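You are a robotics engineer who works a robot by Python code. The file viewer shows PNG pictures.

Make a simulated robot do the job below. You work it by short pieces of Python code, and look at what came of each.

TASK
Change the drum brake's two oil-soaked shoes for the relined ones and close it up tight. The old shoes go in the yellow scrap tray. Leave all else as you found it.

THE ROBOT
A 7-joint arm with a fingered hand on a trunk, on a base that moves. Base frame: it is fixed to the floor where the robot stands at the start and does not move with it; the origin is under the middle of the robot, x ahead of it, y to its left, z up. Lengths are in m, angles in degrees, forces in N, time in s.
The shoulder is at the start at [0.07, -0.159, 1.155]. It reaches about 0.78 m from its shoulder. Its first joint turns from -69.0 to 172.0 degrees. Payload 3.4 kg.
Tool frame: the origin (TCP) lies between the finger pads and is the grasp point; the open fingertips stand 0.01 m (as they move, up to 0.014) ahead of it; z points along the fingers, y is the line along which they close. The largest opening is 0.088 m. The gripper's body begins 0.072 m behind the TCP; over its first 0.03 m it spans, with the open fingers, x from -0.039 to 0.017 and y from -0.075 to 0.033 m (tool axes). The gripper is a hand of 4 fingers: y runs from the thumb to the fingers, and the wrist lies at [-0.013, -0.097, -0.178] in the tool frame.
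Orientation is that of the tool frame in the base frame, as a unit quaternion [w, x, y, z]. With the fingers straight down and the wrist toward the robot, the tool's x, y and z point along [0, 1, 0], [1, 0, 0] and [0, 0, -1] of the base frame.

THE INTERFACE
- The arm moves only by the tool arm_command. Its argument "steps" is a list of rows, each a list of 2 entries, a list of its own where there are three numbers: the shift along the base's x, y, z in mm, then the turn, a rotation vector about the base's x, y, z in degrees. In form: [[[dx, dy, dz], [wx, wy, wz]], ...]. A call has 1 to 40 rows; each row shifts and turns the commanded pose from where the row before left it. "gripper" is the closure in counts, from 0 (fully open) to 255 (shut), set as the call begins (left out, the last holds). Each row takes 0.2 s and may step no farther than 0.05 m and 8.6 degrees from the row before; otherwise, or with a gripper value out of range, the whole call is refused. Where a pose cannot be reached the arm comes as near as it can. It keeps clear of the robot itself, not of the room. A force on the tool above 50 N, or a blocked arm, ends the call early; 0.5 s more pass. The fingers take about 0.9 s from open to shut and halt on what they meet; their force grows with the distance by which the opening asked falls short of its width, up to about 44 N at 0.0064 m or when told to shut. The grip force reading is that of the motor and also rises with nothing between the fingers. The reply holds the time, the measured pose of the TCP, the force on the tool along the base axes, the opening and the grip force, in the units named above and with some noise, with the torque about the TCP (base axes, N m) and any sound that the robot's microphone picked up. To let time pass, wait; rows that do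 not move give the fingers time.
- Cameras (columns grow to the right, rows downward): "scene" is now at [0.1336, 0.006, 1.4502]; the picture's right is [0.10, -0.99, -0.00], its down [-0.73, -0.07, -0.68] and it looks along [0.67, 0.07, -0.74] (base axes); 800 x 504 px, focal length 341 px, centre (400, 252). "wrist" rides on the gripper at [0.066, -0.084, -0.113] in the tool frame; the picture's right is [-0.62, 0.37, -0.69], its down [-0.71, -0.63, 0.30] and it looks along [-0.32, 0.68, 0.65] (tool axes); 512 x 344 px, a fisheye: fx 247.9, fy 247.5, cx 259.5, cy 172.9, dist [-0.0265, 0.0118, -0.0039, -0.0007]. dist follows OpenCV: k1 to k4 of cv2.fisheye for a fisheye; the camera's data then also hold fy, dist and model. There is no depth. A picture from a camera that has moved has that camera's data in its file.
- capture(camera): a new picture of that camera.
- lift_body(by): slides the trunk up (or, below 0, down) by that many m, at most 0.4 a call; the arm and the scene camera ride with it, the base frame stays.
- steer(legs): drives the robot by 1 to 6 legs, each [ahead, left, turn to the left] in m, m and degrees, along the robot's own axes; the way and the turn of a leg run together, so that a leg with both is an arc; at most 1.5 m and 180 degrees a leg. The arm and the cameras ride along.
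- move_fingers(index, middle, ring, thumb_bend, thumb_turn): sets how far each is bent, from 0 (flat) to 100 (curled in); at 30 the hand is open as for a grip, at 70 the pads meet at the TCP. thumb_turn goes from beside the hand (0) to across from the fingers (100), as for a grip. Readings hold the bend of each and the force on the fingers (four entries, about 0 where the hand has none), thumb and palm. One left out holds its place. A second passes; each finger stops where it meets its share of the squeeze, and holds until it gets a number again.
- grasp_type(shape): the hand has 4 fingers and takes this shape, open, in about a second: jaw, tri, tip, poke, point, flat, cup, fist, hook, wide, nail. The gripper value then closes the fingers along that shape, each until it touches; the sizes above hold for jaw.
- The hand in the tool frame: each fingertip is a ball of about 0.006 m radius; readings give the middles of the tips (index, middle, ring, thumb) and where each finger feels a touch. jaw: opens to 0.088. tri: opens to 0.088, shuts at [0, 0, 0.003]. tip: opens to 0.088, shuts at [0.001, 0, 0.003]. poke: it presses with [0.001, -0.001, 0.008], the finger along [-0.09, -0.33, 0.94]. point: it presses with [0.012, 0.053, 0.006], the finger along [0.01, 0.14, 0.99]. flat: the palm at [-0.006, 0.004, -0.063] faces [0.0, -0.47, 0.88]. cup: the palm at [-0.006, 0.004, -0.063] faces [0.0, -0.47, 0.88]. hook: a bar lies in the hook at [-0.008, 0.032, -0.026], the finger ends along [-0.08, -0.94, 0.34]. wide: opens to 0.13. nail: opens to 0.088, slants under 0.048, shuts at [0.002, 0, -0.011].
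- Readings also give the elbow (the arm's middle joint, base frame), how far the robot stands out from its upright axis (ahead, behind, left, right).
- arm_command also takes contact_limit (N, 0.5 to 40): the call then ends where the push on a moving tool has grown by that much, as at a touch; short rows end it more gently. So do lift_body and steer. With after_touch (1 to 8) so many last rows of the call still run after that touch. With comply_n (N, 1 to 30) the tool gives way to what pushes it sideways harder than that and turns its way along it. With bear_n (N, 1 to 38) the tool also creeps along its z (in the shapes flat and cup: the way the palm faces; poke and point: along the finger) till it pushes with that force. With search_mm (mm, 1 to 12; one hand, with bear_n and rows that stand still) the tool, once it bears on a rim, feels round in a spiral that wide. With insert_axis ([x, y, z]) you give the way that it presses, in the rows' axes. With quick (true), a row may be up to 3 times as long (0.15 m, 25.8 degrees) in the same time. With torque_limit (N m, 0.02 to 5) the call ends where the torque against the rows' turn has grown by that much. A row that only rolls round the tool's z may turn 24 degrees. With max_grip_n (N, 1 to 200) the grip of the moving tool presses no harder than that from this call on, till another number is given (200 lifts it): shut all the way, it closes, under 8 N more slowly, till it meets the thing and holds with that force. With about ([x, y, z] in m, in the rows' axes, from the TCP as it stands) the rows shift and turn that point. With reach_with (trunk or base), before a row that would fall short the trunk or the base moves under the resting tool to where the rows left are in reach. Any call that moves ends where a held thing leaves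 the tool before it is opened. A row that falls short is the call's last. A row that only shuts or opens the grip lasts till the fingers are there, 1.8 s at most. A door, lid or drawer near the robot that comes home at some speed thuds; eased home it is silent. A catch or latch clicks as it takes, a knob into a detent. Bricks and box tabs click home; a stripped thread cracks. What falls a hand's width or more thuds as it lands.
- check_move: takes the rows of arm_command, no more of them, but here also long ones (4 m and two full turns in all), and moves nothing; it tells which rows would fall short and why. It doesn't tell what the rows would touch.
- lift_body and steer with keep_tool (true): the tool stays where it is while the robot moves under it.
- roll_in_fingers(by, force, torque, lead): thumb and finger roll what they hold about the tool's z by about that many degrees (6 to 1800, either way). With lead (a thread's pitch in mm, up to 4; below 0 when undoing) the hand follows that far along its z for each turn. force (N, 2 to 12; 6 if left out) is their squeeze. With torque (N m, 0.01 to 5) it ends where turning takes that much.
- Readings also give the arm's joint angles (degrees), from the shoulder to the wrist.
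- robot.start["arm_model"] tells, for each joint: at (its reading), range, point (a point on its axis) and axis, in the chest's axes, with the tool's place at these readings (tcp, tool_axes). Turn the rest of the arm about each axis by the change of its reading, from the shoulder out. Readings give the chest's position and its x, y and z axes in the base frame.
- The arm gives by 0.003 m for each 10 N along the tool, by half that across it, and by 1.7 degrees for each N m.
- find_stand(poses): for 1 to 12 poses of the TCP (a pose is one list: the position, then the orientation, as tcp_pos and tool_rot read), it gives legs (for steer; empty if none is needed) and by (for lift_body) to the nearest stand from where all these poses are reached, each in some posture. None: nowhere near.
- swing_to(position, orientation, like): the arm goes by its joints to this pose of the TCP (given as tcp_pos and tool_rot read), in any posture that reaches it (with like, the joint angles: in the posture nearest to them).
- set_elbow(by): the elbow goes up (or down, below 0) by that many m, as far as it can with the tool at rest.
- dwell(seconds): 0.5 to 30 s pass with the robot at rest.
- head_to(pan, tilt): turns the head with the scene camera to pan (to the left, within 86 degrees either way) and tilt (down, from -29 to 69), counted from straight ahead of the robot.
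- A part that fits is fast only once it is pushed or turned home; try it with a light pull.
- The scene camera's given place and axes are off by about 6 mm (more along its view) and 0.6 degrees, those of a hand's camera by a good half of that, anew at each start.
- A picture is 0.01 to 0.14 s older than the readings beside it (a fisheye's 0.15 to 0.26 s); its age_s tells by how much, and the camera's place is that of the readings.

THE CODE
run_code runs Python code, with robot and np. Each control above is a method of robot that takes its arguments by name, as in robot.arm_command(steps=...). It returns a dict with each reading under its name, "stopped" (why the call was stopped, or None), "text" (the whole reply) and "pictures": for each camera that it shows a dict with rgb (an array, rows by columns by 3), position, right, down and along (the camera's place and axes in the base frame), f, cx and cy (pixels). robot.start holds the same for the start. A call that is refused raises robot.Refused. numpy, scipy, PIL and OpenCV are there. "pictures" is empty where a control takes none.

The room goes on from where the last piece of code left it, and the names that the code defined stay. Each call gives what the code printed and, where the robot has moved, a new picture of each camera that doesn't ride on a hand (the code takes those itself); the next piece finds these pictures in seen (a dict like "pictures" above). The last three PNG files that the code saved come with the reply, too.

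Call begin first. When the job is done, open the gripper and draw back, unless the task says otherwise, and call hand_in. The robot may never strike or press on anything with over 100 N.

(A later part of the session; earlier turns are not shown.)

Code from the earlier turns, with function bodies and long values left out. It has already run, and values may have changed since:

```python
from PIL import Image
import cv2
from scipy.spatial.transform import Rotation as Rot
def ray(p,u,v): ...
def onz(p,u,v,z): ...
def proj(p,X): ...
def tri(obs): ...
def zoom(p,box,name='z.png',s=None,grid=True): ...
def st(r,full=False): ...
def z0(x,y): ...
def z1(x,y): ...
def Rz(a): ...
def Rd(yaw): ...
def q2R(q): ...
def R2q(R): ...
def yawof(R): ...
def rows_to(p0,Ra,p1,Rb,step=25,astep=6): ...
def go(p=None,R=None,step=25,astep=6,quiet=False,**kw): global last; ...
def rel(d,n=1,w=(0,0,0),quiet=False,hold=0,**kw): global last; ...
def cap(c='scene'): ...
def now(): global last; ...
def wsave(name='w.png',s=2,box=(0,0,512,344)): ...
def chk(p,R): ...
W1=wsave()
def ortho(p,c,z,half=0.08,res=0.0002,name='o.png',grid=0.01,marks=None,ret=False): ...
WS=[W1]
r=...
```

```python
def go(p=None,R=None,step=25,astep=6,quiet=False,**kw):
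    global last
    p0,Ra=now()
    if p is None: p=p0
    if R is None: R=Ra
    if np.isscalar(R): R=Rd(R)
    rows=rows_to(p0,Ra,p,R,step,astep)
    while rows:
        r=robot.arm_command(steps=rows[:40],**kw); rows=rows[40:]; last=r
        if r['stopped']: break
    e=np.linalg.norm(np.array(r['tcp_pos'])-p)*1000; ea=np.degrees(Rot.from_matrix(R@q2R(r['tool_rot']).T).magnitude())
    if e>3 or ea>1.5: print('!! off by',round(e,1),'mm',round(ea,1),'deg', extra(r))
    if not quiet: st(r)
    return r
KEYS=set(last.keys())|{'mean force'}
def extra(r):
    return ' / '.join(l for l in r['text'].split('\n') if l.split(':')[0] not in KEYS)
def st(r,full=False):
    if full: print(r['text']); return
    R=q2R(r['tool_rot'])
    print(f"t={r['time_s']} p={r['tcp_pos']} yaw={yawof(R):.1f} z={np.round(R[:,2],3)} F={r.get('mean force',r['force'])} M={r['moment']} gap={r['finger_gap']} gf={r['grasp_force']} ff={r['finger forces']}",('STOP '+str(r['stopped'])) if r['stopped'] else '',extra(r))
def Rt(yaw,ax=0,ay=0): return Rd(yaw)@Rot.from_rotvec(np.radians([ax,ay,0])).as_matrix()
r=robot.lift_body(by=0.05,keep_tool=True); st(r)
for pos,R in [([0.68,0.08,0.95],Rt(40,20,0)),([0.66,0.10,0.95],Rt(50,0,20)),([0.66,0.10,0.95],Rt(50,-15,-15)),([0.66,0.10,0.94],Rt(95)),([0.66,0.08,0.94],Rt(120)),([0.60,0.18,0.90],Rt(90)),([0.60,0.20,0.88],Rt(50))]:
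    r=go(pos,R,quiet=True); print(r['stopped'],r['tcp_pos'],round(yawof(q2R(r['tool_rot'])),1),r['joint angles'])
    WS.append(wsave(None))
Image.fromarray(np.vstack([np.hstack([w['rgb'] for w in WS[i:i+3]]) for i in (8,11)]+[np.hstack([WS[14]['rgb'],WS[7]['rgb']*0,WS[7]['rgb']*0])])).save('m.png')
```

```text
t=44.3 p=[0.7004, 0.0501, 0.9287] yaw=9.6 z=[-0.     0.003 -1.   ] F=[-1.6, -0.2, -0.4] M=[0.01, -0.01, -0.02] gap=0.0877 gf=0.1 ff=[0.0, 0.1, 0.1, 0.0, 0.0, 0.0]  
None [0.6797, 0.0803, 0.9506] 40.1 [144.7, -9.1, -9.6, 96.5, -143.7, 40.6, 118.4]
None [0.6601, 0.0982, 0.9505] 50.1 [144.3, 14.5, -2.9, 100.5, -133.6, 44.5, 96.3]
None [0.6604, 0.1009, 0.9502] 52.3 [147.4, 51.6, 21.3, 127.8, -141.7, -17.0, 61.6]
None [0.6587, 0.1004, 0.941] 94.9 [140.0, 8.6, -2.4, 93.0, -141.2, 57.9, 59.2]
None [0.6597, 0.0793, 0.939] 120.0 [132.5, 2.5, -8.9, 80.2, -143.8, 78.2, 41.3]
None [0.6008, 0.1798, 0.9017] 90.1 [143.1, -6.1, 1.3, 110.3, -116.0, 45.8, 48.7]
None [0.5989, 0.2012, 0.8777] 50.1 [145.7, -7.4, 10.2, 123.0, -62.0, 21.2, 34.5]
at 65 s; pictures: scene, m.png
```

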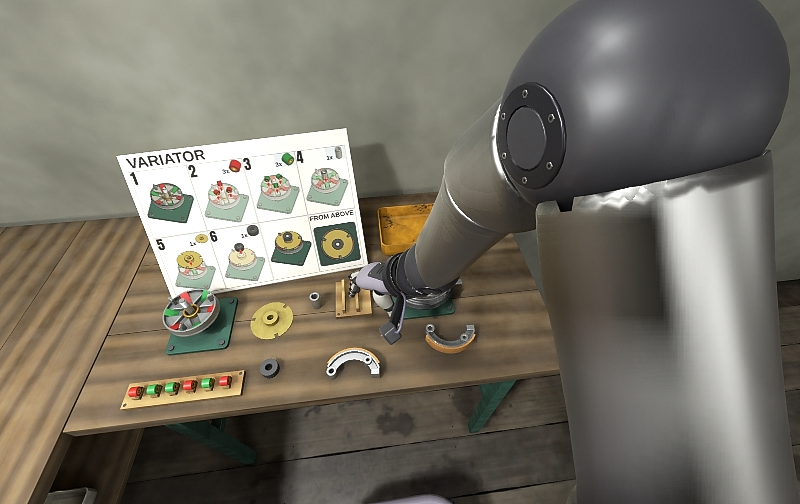

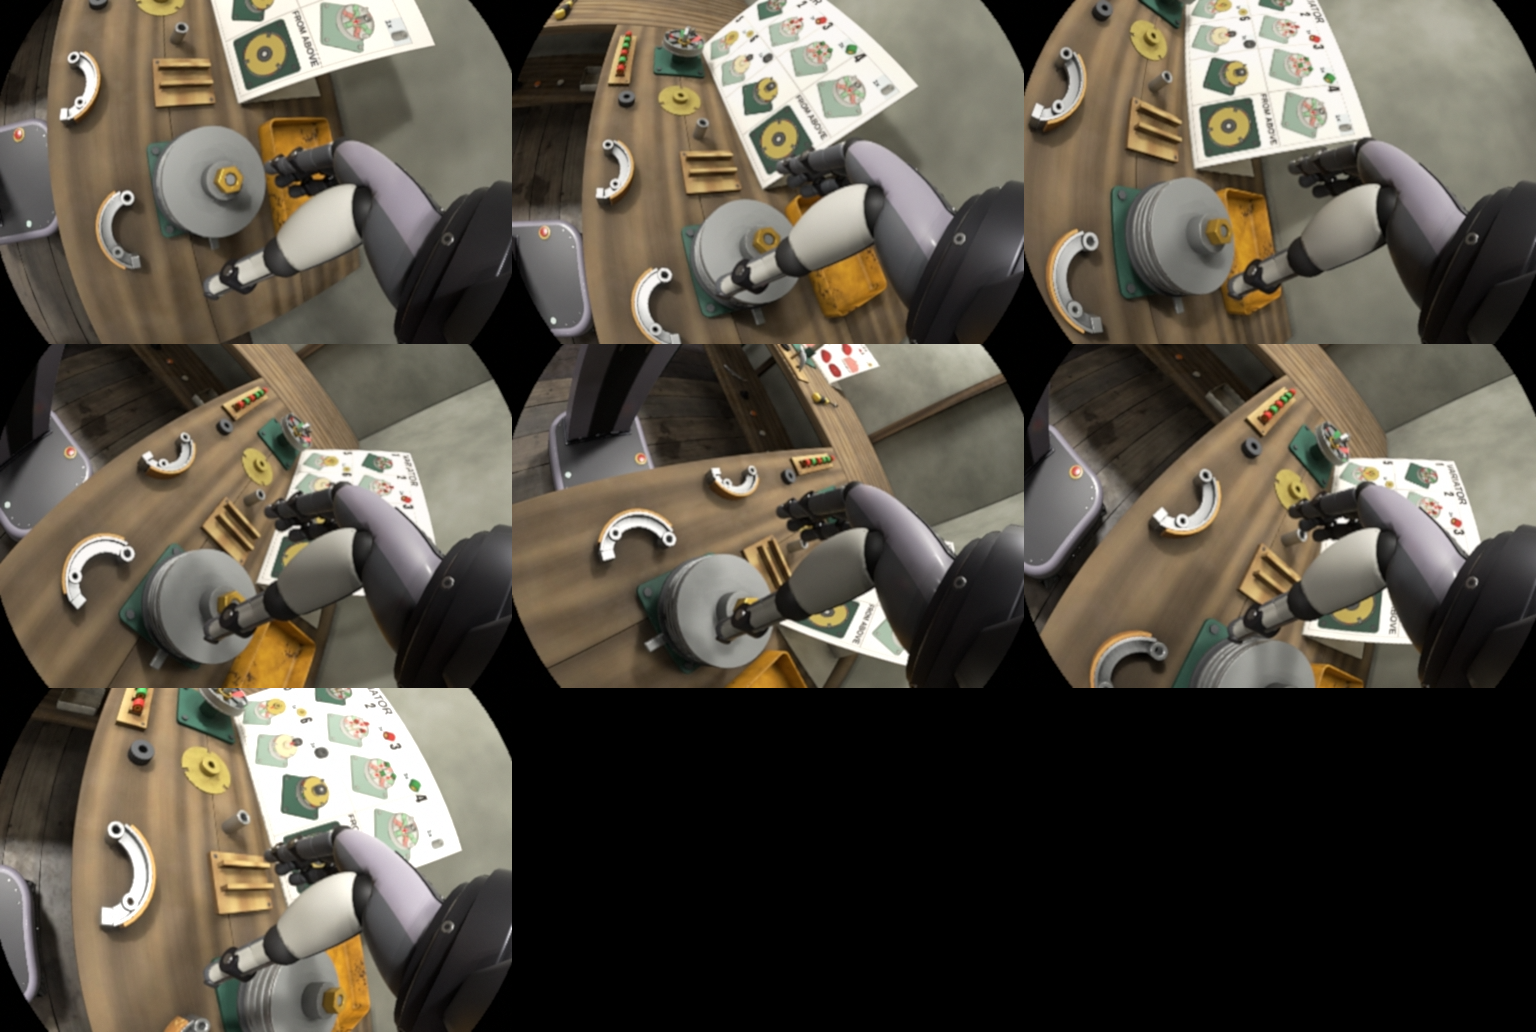

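```python
from scipy.optimize import least_squares
def dirs_cam(p,uv):
    x=(uv[:,0]-p['cx'])/p['f'];y=(uv[:,1]-p['cy'])/p.get('fy',p['f'])
    if p.get('dist') is None:
        d=np.stack([x,y,np.ones_like(x)],-1);return d/np.linalg.norm(d,axis=1,keepdims=True)
    td=np.hypot(x,y)+1e-12;k=p['dist'];t=td.copy()
    for _ in range(20): t=td/(1+k[0]*t**2+k[1]*t**4+k[2]*t**6+k[3]*t**8)
    return np.stack([x*np.sin(t)/td,y*np.sin(t)/td,np.cos(t)],-1)
def CM(p): return np.stack([p['right'],p['down'],p['along']],1)
hm=np.ones((344,512),np.uint8)*255
cv2.fillPoly(hm,[np.array([(258,155),(340,130),(440,190),(512,170),(512,344),(385,344),(360,250),(280,285),(215,308),(195,285),(265,225),(285,200)])],0)
yy,xx=np.mgrid[0:344,0:512]; hm[np.hypot(xx-259.5,yy-172.9)>250]=0
sift=cv2.SIFT_create(contrastThreshold=0.015)
def feats(w):
    g=cv2.cvtColor(w['rgb'],cv2.COLOR_RGB2GRAY)
    g2=cv2.resize(g,None,fx=2,fy=2,interpolation=cv2.INTER_CUBIC)
    k,d=sift.detectAndCompute(g2,cv2.resize(hm,None,fx=2,fy=2,interpolation=cv2.INTER_NEAREST))
    uv=(np.array([a.pt for a in k])-0.25+.5)/2-.5
    res=0.0006;n=1000;c=(0.72,0.2);half=0.3
    ii,jj=np.mgrid[0:n,0:n]
    X=np.stack([c[0]+half-ii*res,c[1]+half-jj*res,np.full(ii.shape,0.78)],-1).reshape(-1,3)
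    m=proj(w,X).reshape(n,n,2).astype(np.float32)
    o=cv2.remap(g,m[...,0],m[...,1],cv2.INTER_CUBIC);om=cv2.erode(cv2.remap(hm,m[...,0],m[...,1],cv2.INTER_NEAREST),np.ones((15,15),np.uint8))
    k2,d2=sift.detectAndCompute(o,om)
    P=np.array([a.pt for a in k2])-0.25
    uv2=proj(w,np.stack([c[0]+half-P[:,1]*res,c[1]+half-P[:,0]*res,np.full(len(P),0.78)],-1))
    return (uv,d),(uv2,d2)
FS=[feats(w) for w in WS]
bf=cv2.BFMatcher()
M=[]
for i in range(len(WS)):
  for j in range(i+1,len(WS)):
    b=np.array(WS[j]['position'])-WS[i]['position']
    if np.linalg.norm(b)<0.02: continue
    for t in (0,1):
        ms=[a for a,c in bf.knnMatch(FS[i][t][1],FS[j][t][1],k=2) if a.distance<0.7*c.distance]
        if not ms: continue
        a=dirs_cam(WS[i],FS[i][t][0][[m.queryIdx for m in ms]]);c=dirs_cam(WS[j],FS[j][t][0][[m.trainIdx for m in ms]])
        for x,y in zip(a,c): M.append((i,j,*x,*y))
M=np.array(M);print(len(M))
def camfix(w,x):
    C=CM(w); return np.array(w['position'])+C@x[:3],C@Rot.from_rotvec(x[3:6]).as_matrix()
def epi(x,M):
    cs=[camfix(w,x) for w in WS];O=np.array([c[0] for c in cs]);C=np.array([c[1] for c in cs])
    i=M[:,0].astype(int);j=M[:,1].astype(int)
    a=np.einsum('nij,nj->ni',C[i],M[:,2:5]);c=np.einsum('nij,nj->ni',C[j],M[:,5:8]);b=O[j]-O[i]
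    e=np.einsum('ni,ni->n',np.cross(a,c),b)
    return 248*e/np.sqrt((np.cross(b,a)**2).sum(1)+(np.cross(b,c)**2).sum(1))
e=epi(np.zeros(6),M);Mg=M[abs(e)<6];print(len(Mg),np.median(abs(e)))
s=least_squares(epi,np.zeros(6),args=(Mg,),loss='cauchy',f_scale=0.4,x_scale=0.003)
print(s.x[:3]*1000,np.degrees(s.x[3:]),np.median(abs(s.fun)))
XW=s.x
for k in range(4):
    idx=np.random.rand(len(WS))<0.75
    mm=Mg[idx[Mg[:,0].astype(int)]&idx[Mg[:,1].astype(int)]]
    s2=least_squares(epi,np.zeros(6),args=(mm,),loss='cauchy',f_scale=0.4,x_scale=0.003);print(s2.x[:3]*1000,np.degrees(s2.x[3:]))
for w in WS[:4]: print(w['R'].T@(w['position']-w['tcp']))
```

```text
16500
14414 0.654023992757265
[-3.8924  1.0712 -2.7387] [ 0.5905 -0.0316 -0.1606] 0.36312359779270803
[-3.5626  1.0029 -2.6273] [ 0.6487 -0.1224 -0.2516]
[-3.5943  0.4293 -2.613 ] [ 0.5676  0.0263 -0.2389]
[-3.9109  0.7415 -2.9672] [ 0.6124  0.0292 -0.1624]
[-4.2593  0.7899 -2.4685] [ 0.5818 -0.0006 -0.1953]
[ 0.0648 -0.0838 -0.1123]
[ 0.0661 -0.0828 -0.1112]
[ 0.0647 -0.0845 -0.1119]
[ 0.0659 -0.0818 -0.1129]
at 65 s; pictures: none, as the robot has not moved
```

```python
A=[];B=[]
for k in range(8):
    t,R=now(); w=cap('wrist'); A.append([*(t*1000),*np.degrees(Rot.from_matrix(R@Rd(50).T).as_rotvec())]); B.append([*(w['position']*1000),*np.degrees(Rot.from_matrix(CM(w)@CM(WS[-1]).T).as_rotvec())])
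print(np.std(A,0),np.std(B,0)); print(np.mean(A,0))
def epi2(x,M,views):
    n=len(views);O=[];C=[]
    for k,w in enumerate(views):
        o,c=camfix(w,x[:6]);d=x[6+6*k:12+6*k];O.append(o+d[:3]);C.append(Rot.from_rotvec(d[3:]).as_matrix()@c)
    O=np.array(O);C=np.array(C)
    i=M[:,0].astype(int);j=M[:,1].astype(int)
    a=np.einsum('nij,nj->ni',C[i],M[:,2:5]);c=np.einsum('nij,nj->ni',C[j],M[:,5:8]);b=O[j]-O[i]
    e=np.einsum('ni,ni->n',np.cross(a,c),b)
    e=248*e/np.sqrt((np.cross(b,a)**2).sum(1)+(np.cross(b,c)**2).sum(1))
    e=np.sign(e)*np.sqrt(np.log1p((e/0.3)**2))*0.5
    d=x[6:].reshape(-1,6)
    return np.concatenate([e,(d[:,:3]/0.0005).ravel(),(d[:,3:]/np.radians(0.12)).ravel(),x[:3]/0.003,x[3:6]/np.radians(.4)])
Mg2=Mg[abs(epi(XW,Mg))<2.5]
x0=np.zeros(6+6*len(WS));x0[:6]=XW
s=least_squares(epi2,x0,args=(Mg2,WS),x_scale=0.001,max_nfev=30)
print(s.x[:3]*1000,np.degrees(s.x[3:6]));d=s.x[6:].reshape(-1,6);print(d[:,:3].std(0)*1000,np.degrees(d[:,3:].std(0)))
XB=s.x
```

```text
[0. 0. 0. 0. 0. 0.] [0.     0.     0.0484 0.0023 0.002  0.0017]
[598.9    201.4    877.7      0.0099   0.3623   0.1219]
[-1.613  -0.3471 -3.3332] [ 0.379  -0.0159 -0.1203]
[0.4278 0.4857 0.3943] [0.046  0.0379 0.065 ]
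at 69 s; pictures: scene
```

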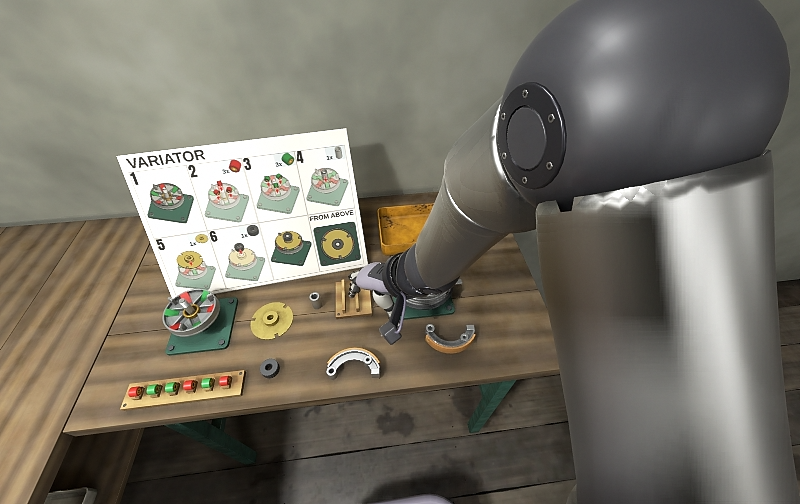

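```python
T=np.array([w['R'].T@(w['position']-w['tcp']) for w in WS])*1000; print(T,T.mean(0),T.std(0))
Cs=[w['R'].T@CM(w) for w in WS]; Cm=Rot.from_matrix(Cs).mean(); print(np.degrees((Rot.from_matrix(Cs)*Cm.inv()).as_rotvec()).std(0))
print(np.hstack([d[:,:3]*1000,np.degrees(d[:,3:])]))
def fixw(w,x=None,dd=None):
    x=XB[:6] if x is None else x
    o,C=camfix(w,x)
    if dd is not None: o=o+dd[:3];C=Rot.from_rotvec(dd[3:]).as_matrix()@C
    v=dict(w);v['position']=o;v['right'],v['down'],v['along']=C.T;v['raw']=w
    return v
WF=[fixw(w,None,d[k]) for k,w in enumerate(WS)]
def tile(ims,cols,name='m.png'):
    while len(ims)%cols: ims=ims+[ims[0]*0]
    Image.fromarray(np.vstack([np.hstack(ims[i:i+cols]) for i in range(0,len(ims),cols)])).save(name)
tile([ortho(WF[k],(0.70,0.11),0.876,half=0.03,res=0.00015,name=None,ret=True) for k in (0,1,2,4,5,7,8,9,10)],3)
```

```text
[[  64.8164  -83.7961 -112.3204]
 [  66.0928  -82.7765 -111.2319]
 [  64.7349  -84.4708 -111.8703]
 [  65.8613  -81.8109 -112.8587]
 [  66.5659  -82.5419 -112.9715]
 [  65.1964  -83.9518 -111.4792]
 [  65.0468  -83.2587 -111.9765]
 [  67.3881  -84.5697 -112.1303]
 [  65.6379  -83.2683 -112.4002]
 [  64.788   -82.9785 -111.7462]
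 [  66.432   -82.9291 -112.0578]
 [  64.7162  -84.2216 -111.1484]
 [  64.5365  -83.5635 -112.7139]
 [  66.8649  -82.3664 -112.    ]
 [  64.8569  -83.3513 -112.4534]] [  65.569   -83.3237 -112.0906] [0.8823 0.7637 0.5307]
[0.0841 0.094  0.0768]
[[-0.0506  0.7088 -0.484   0.046  -0.0714  0.0643]
 [-0.215  -0.4703  0.1435 -0.0325  0.0582  0.0444]
 [ 0.0718  0.4865 -0.1383 -0.0812 -0.003  -0.0383]
 [-0.2373 -1.209   0.1494  0.0693  0.0409 -0.1422]
 [-0.5021 -0.2643 -0.2702 -0.0221  0.0631  0.0009]
 [ 0.1037  0.2751 -0.0441 -0.0109  0.0169  0.0878]
 [ 0.0351  0.2978 -0.1081  0.0037 -0.0055  0.0902]
 [ 0.6287 -0.3271  0.7134 -0.0314 -0.0391  0.0125]
 [ 0.1561 -0.2243 -0.2565 -0.0031 -0.0173  0.0861]
 [-0.3839  0.5541  0.8278  0.1058 -0.0311  0.0118]
 [-0.7977 -0.4852  0.1311  0.0415  0.0418 -0.0768]
 [ 0.265   0.3901 -0.0224  0.0025 -0.0094 -0.0633]
 [-0.4145  0.1547 -0.581  -0.0033 -0.0001 -0.0435]
 [ 0.7846  0.0753 -0.4379 -0.0522  0.0043 -0.0049]
 [ 0.5563  0.0377  0.3771  0.0043 -0.0495 -0.0112]]
at 69 s; pictures: m.png
```

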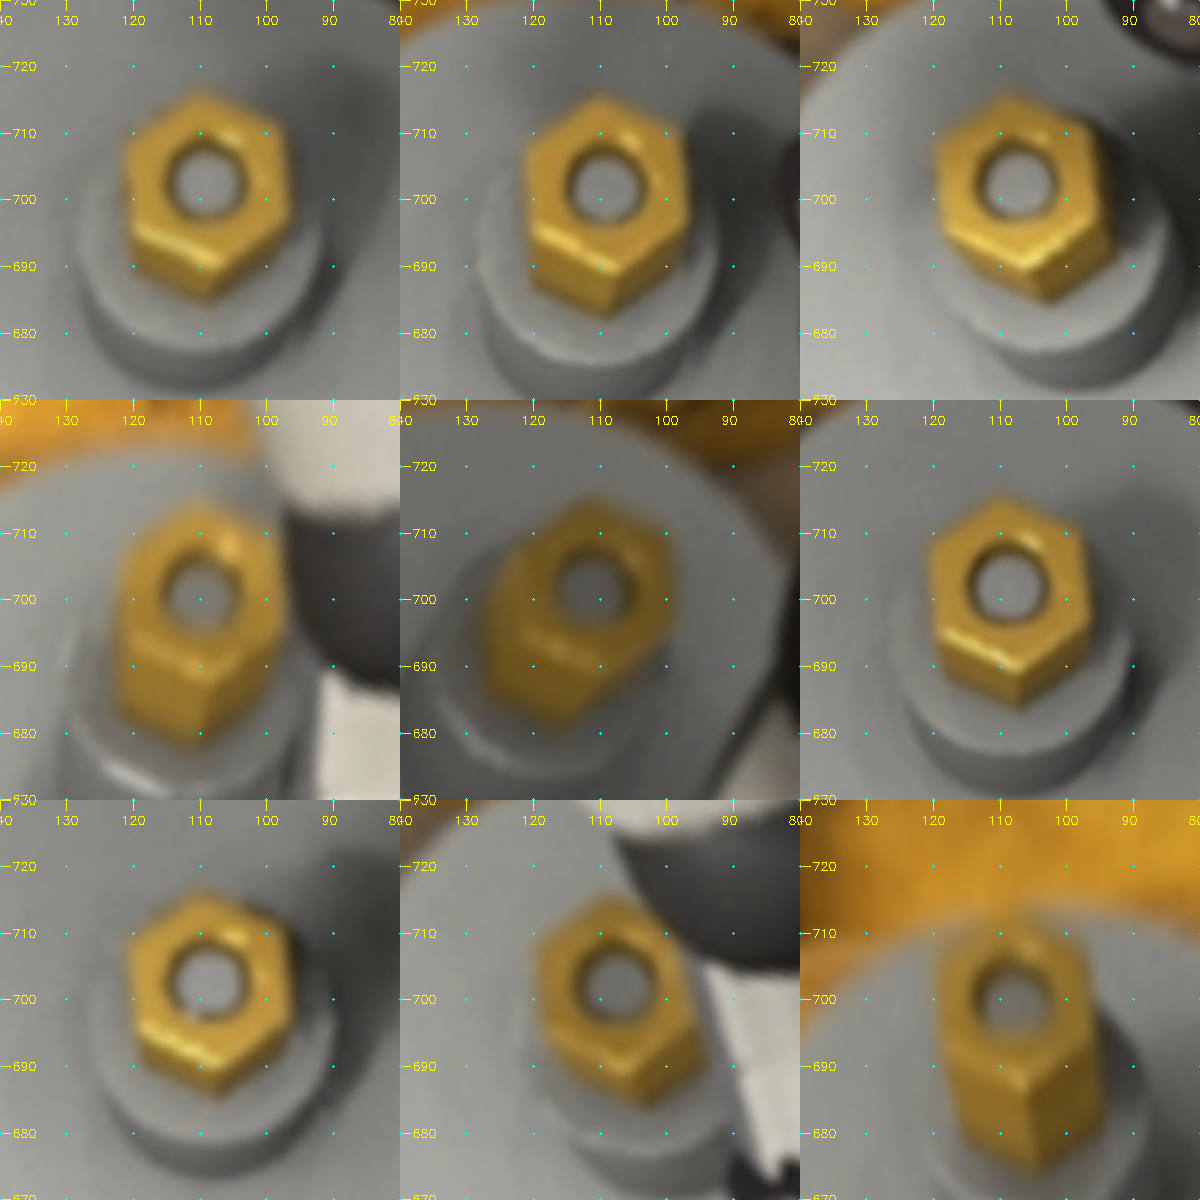

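```python
Tm=T.mean(0)/1000
D=np.array([w['tcp']+w['R']@Tm-w['position'] for w in WS])*1000
print([np.corrcoef(D[:,k],d[:,k])[0,1].round(2) for k in range(3)],np.polyfit(D.ravel(),d[:,:3].ravel()*1000,1))
def triO(obs,z):
    return tri([(w,*proj(w,[x/1000,y/1000,z])[0]) for w,x,y in obs])
print(triO([(WF[k],x,y) for k,(x,y) in zip((0,1,2,4,5,7,8,9,10),[(702.6,109.2),(702.0,109.2),(702.7,107.4),(701.2,109.7),(701.7,110.7),(702.3,108.7),(702.8,108.7),(702.5,107.7),(700.5,107.8)])],0.876))
def overlay(w,curves,box,name='z.png',s=None,ret=False):
    x0,y0,x1,y1=box
    s=s or max(1,int(min(1300/(x1-x0),1000/(y1-y0))))
    im=np.array(Image.fromarray(w['rgb']).crop(box).resize(((x1-x0)*s,(y1-y0)*s),Image.BICUBIC))
    cols=[(255,0,0),(0,255,0),(0,128,255),(255,0,255),(0,255,255),(255,255,0)]
    for k,c in enumerate(curves):
        uv=(proj(w,c)-[x0,y0]+.5)*s-.5
        for a in uv: cv2.circle(im,(int(round(a[0])),int(round(a[1]))),1 if len(uv)>3 else 3,cols[k%6],-1)
    if name: Image.fromarray(im).save(name)
    if ret: return im
def circ(c,r,z,n=48):
    a=np.linspace(0,2*np.pi,n,endpoint=False);return np.stack([c[0]+r*np.cos(a),c[1]+r*np.sin(a),np.full(n,z)],-1)
def boxat(w,X,h):
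    u,v=proj(w,X)[0];return (int(u-h),int(v-h),int(u-h)+2*h,int(v-h)+2*h)
C0=np.array([0.7037,0.1087])
cv=[circ(C0,0.006,0.8735,16),circ(C0,0.019,0.860),circ(C0,0.019,0.842),circ(C0,0.060,0.842,90),circ(C0,0.064,0.805,90)]
tile([overlay(WF[k],cv,boxat(WF[k],[*C0,0.83],80),None,s=4,ret=True) for k in (1,7,8,10)],2)
```

```text
[np.float64(0.45), np.float64(0.81), np.float64(0.31)] [0.3419 0.022 ]
(array([0.7046, 0.1088, 0.8725]), [0.2, 0.1, 0.2, 0.2, 0.0, 0.2, 0.1, 0.1, 0.3])
at 69 s; pictures: m.png
```

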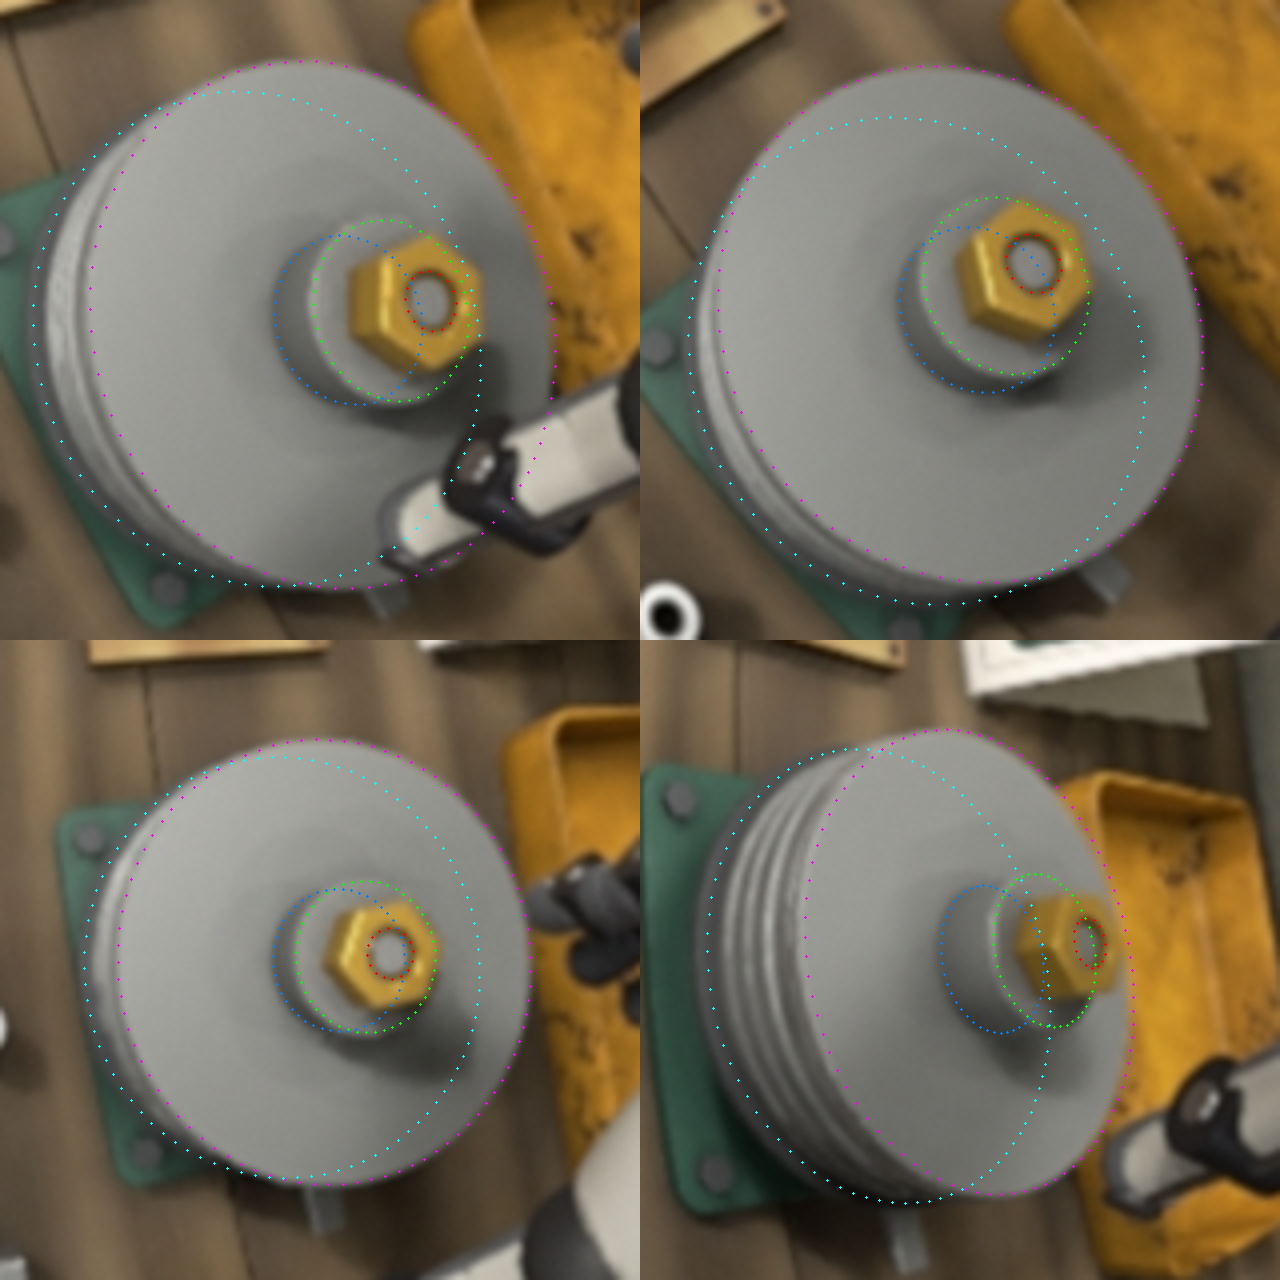

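```python
C0=np.array([0.7045,0.1088])
Cmm=Cm.as_matrix()
def wpic(name='w.png',s=2,box=(0,0,512,344)):
    w=wsave(None); v=dict(w)
    v['position']=0.55*np.array(w['position'])+0.45*(w['tcp']+w['R']@Tm)
    f=fixw(v); f['raw']=w
    if name: zoom(f,box,name,s=s)
    return f
r=go([0.60,0.20,0.93],50,quiet=True)
r=go([0.7045,0.1088,0.93],60,quiet=True)
r=robot.grasp_type(shape='tip'); st(r); print(r['fingertips'],r['bend'])
for g in (60,120,160,190,255):
    r=rel([0,0,0],gripper=g,quiet=True,max_grip_n=8); print(g,r['finger_gap'],r['fingertips'])
r=go([0.7045,0.1088,0.895],60)
r=rel([0,0,-20],n=20,contact_limit=2); print(r['fingertips'])
W=wpic()
r=rel([0,0,15])
```

```text
t=74.4 p=[0.7045, 0.1092, 0.9309] yaw=59.9 z=[-0.002  0.001 -1.   ] F=[0.5, -0.2, -1.2] M=[0.01, 0.01, 0.01] gap=0.086 gf=0.0 ff=[0.0, 0.1, 0.0, 0.0, 0.0, 0.0]  
[[-0.0005, 0.0481, 0.0022], [-0.008, -0.0027, -0.0359], [-0.021, -0.005, -0.042], [-0.0006, -0.0504, 0.0004]] [31.0, 90.0, 92.0, 33.0, 97.0]
60 0.0649 [[-0.0002, 0.0389, 0.0031], [-0.0081, -0.0028, -0.0399], [-0.0211, -0.0056, -0.0475], [0.0003, -0.04, 0.0021]]
120 0.0456 [[-0.0002, 0.0288, 0.0034], [-0.0081, -0.0028, -0.0399], [-0.0211, -0.0056, -0.0475], [-0.0002, -0.0292, 0.0011]]
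160 0.0296 [[0.0011, 0.021, 0.0041], [-0.0072, -0.0027, -0.0403], [-0.0204, -0.006, -0.046], [0.0001, -0.0232, 0.0036]]
190 0.0224 [[0.0002, 0.0167, 0.003], [-0.0072, -0.0027, -0.0403], [-0.0204, -0.006, -0.046], [0.0001, -0.0178, 0.0016]]
255 0.0 [[0.0011, 0.0011, 0.0027], [-0.0069, -0.0027, -0.0419], [-0.0212, -0.0058, -0.0494], [-0.0002, -0.0062, 0.0012]]
t=83.6 p=[0.7051, 0.1085, 0.895] yaw=59.8 z=[ 0.004 -0.007 -1.   ] F=[-1.2, 0.1, -0.2] M=[0.02, -0.01, -0.02] gap=0.0 gf=8.4 ff=[0.0, 0.1, 0.0, 0.0, 0.0, 0.1]  joints allow a turn about the tool's z of: [10.0, -140.0]
t=87.4 p=[0.7057, 0.1102, 0.8833] yaw=59.8 z=[ 0.005 -0.005 -1.   ] F=[0.6, 0.5, -0.3] M=[0.04, 0.02, 0.0] gap=0.0 gf=7.7 ff=[0.0, 0.0, 0.0, 0.0, 0.0, 0.0] STOP stopped in row 17: the force on the tool changed by as much as was asked; the commanded pose now lies on the row's line, as far along as the tool got joints allow a turn about the tool's z of: [10.0, -140.0] / stopped in row 17: the force on the tool changed by as much as was asked; the commanded pose now lies on the row's line, as far along as the tool got
[[0.0012, 0.0002, 0.0019], [-0.0067, -0.0032, -0.044], [-0.0213, -0.0049, -0.0516], [-0.0065, -0.0016, 0.0016]]
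t=88.9 p=[0.7051, 0.108, 0.896] yaw=59.9 z=[ 0.004 -0.007 -1.   ] F=[0.3, -0.2, -0.4] M=[-0.03, 0.03, 0.01] gap=0.0 gf=7.9 ff=[0.0, 0.0, 0.0, 0.1, 0.0, 0.0]  joints allow a turn about the tool's z of: [10.0, -140.0]
at 89 s; pictures: scene, w.png
```

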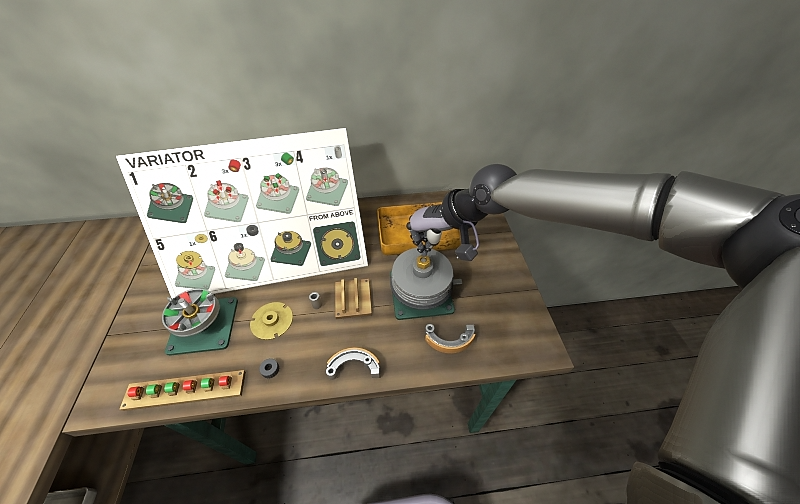

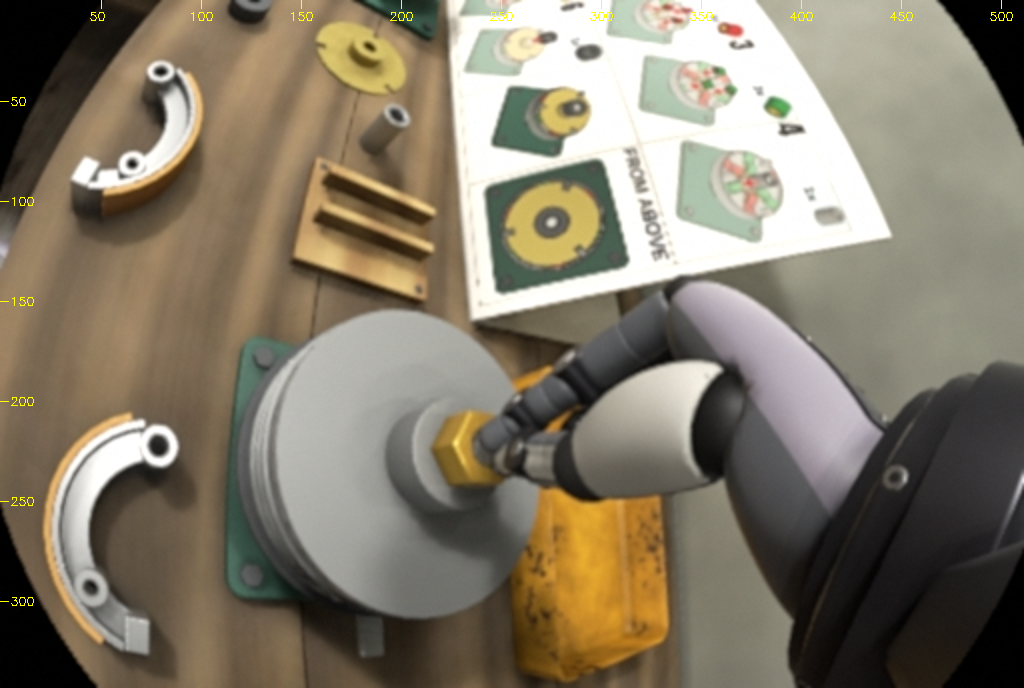

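```python
r=rel([0,0,0],gripper=140,quiet=True)
r=go([*C0,0.895],94.6); print(r['joint angles'])
r=go([*C0,0.8705],94.6,step=3,contact_limit=3); print(r['fingertips'])
W=wpic(box=(130,130,370,330),s=4)
S=cap(); zoom(S,(360,190,500,330),'s.png')
```

```text
t=94.5 p=[0.7045, 0.1085, 0.8957] yaw=94.7 z=[-0.     0.004 -1.   ] F=[0.1, -0.6, 0.3] M=[-0.03, 0.01, -0.01] gap=0.0373 gf=0.1 ff=[0.1, 0.0, 0.0, 0.0, 0.1, 0.0]  joints allow a turn about the tool's z of: [50.0, -100.0]
[102.9, 43.4, 64.0, 78.0, -40.5, -59.5, -72.6]
t=97.3 p=[0.7032, 0.1114, 0.8702] yaw=94.7 z=[-0.002  0.004 -1.   ] F=[-0.1, -0.5, 0.0] M=[0.0, -0.03, -0.02] gap=0.0373 gf=0.1 ff=[0.1, 0.1, 0.0, 0.0, 0.0, 0.0]  joints allow a turn about the tool's z of: [50.0, -110.0]
[[-0.0001, 0.0261, 0.0027], [-0.0079, -0.003, -0.0395], [-0.0217, -0.0064, -0.0475], [0.0004, -0.0269, 0.0035]]
at 98 s; pictures: scene, w.png, s.png
```

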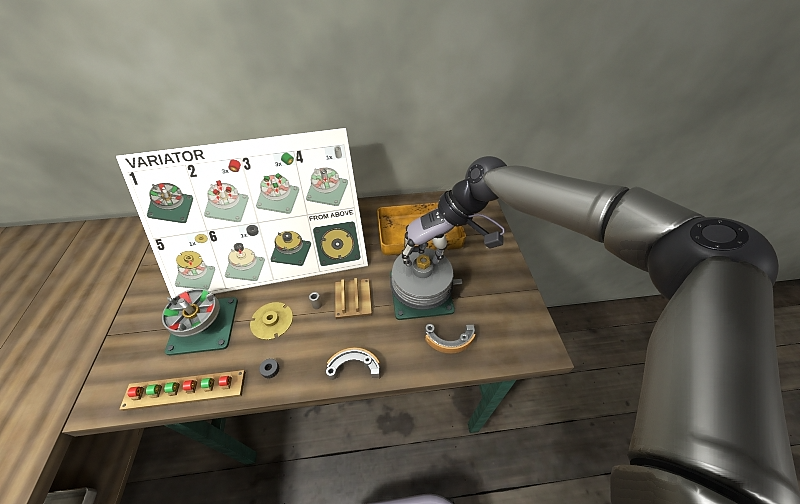

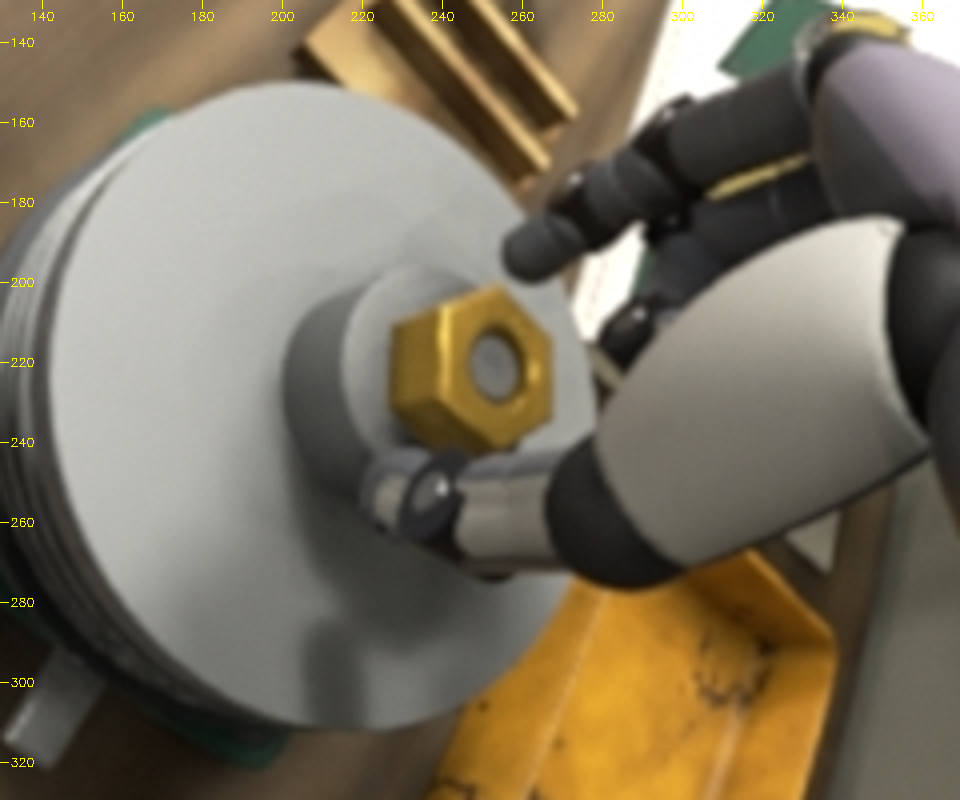

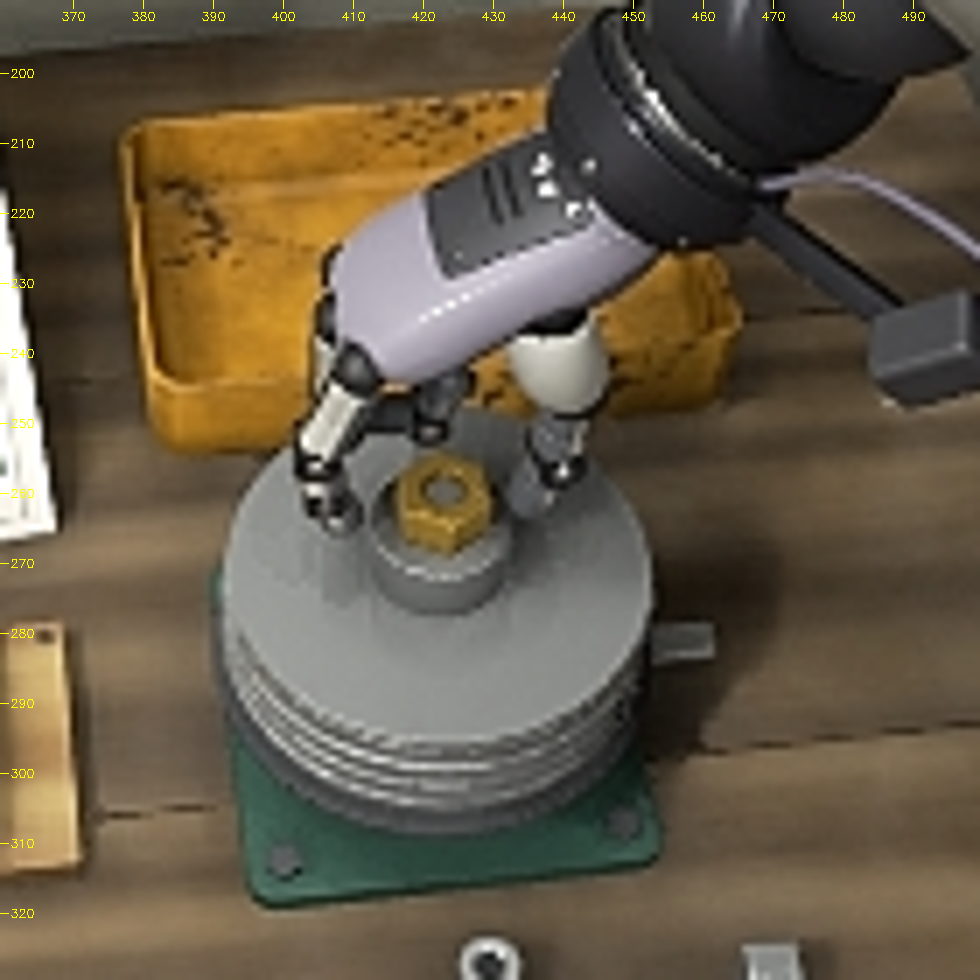

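```python
def hexa(c,af,z,a0,n=8):
    P=[np.array([c[0]+af/2/np.cos(np.pi/6)*np.cos(np.radians(a0+30+60*k)),c[1]+af/2/np.cos(np.pi/6)*np.sin(np.radians(a0+30+60*k)),z]) for k in range(7)]
    return np.array([P[k]+(P[k+1]-P[k])*t/n for k in range(6) for t in range(n)])
def ball(w,X,r=0.006):
    v=X-w['position'];v/=np.linalg.norm(v);a=np.cross(v,[0,0,1]);a/=np.linalg.norm(a);b=np.cross(v,a)
    t=np.linspace(0,2*np.pi,24);return X+r*(np.outer(np.cos(t),a)+np.outer(np.sin(t),b))
def tipsb(w,r,idx=(0,3)): return np.vstack([ball(w,w['tcp']+w['R']@np.array(r['fingertips'][k])) for k in idx])
W=wpic(None); st(last)
overlay(W,[hexa(C0,0.024,0.875,34.6),hexa(C0,0.024,0.859,34.6),circ(C0,0.02,0.859),tipsb(W,last)],(190,170,310,280))
```

```text
t=98.3 p=[0.7032, 0.1114, 0.8702] yaw=94.7 z=[-0.002  0.004 -1.   ] F=[-0.11, -0.29, 0.38] M=[-0.01, 0.0, 0.01] gap=0.0373 gf=0.0 ff=[0.0, 0.0, 0.0, 0.1, 0.0, 0.0]
at 98 s; pictures: scene, z.png
```

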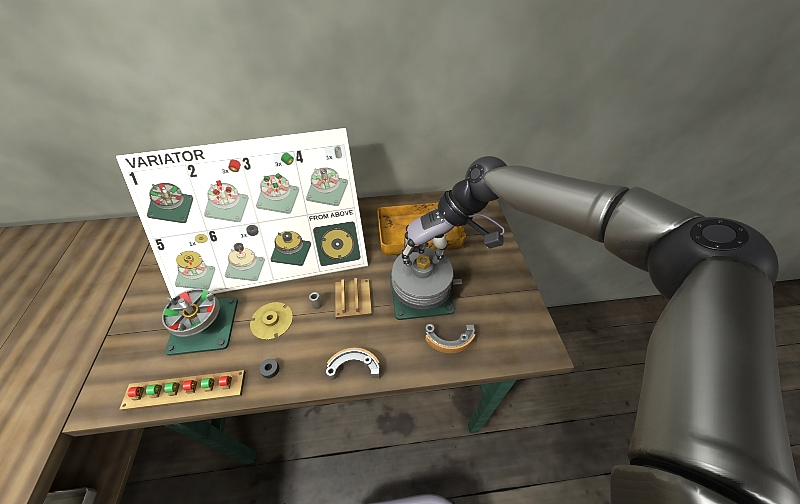

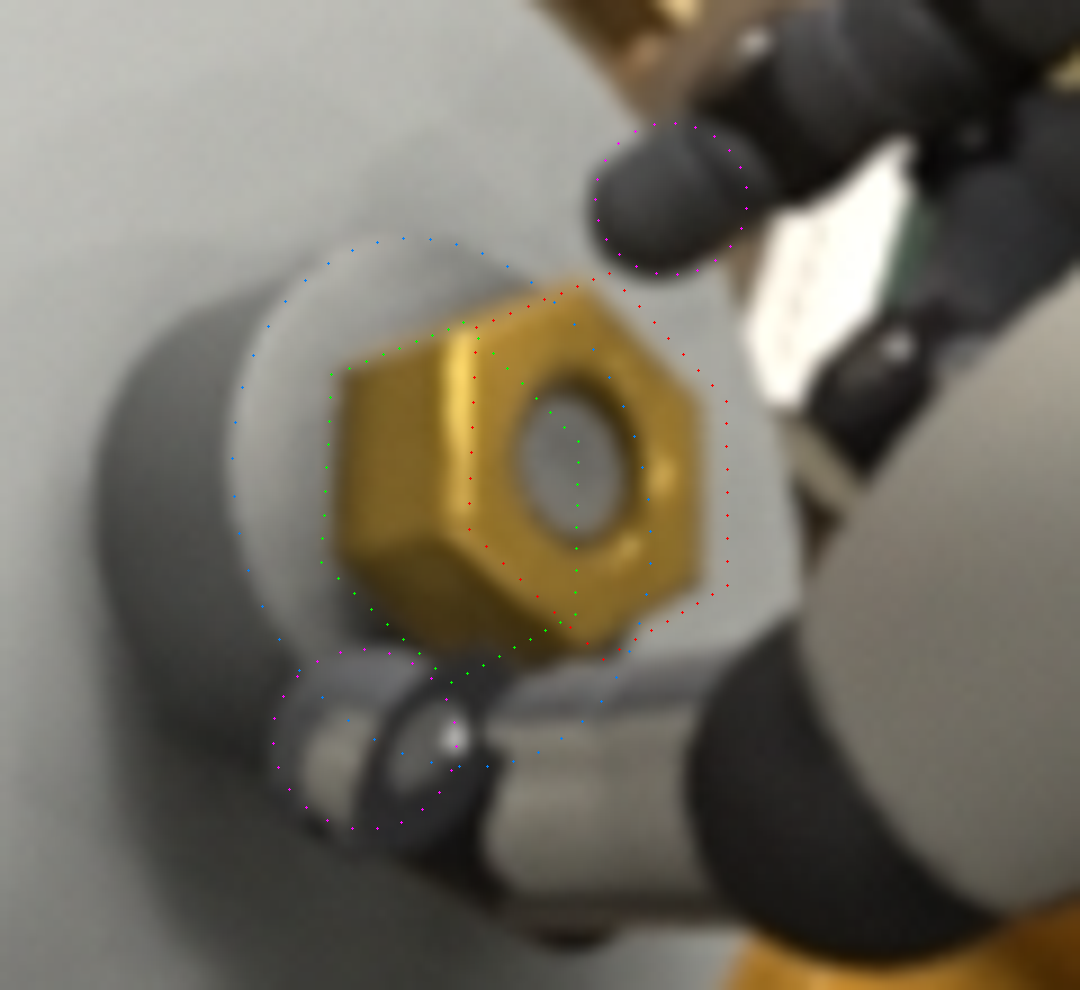

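```python
r=rel([0.8,-1.8,-0.7],hold=2)
r=rel([0,0,0],hold=4,gripper=255,max_grip_n=10); print(r['fingertips'])
W=wpic(None); st(last)
overlay(W,[hexa(C0,0.024,0.873,34.6),hexa(C0,0.024,0.860,34.6),circ(C0,0.02,0.859),tipsb(W,last)],(190,170,310,280))
```

```text
t=98.9 p=[0.7049, 0.1084, 0.8706] yaw=94.7 z=[-0.002  0.004 -1.   ] F=[0.38, 0.06, 0.19] M=[-0.01, -0.05, 0.0] gap=0.0373 gf=0.1 ff=[0.1, 0.0, 0.0, 0.0, 0.0, 0.1]  joints allow a turn about the tool's z of: [50.0, -100.0]
t=101.0 p=[0.705, 0.1082, 0.871] yaw=94.6 z=[-0.002  0.004 -1.   ] F=[-0.09, -0.37, 0.92] M=[-0.01, -0.04, -0.05] gap=0.0194 gf=10.3 ff=[9.2, 0.0, 0.0, 0.1, 10.3, 0.0]  touch: [[0.0007, 0.0123, 0.0036], -, -, [0.0004, -0.0138, 0.0032]] / joints allow a turn about the tool's z of: [50.0, -100.0]
[[0.0008, 0.0157, 0.0025], [-0.0075, -0.003, -0.0475], [-0.0215, -0.005, -0.0529], [-0.0003, -0.0155, 0.0025]]
t=101.5 p=[0.705, 0.1082, 0.871] yaw=94.6 z=[-0.002  0.004 -1.   ] F=[0.07, -0.8, 1.25] M=[0.0, 0.01, -0.02] gap=0.0194 gf=10.0 ff=[9.3, 0.0, 0.1, 0.1, 10.3, 0.0]  touch: [[0.0012, 0.0121, 0.0036], -, -, [-0.0004, -0.0125, 0.0044]]
at 102 s; pictures: scene, z.png
```

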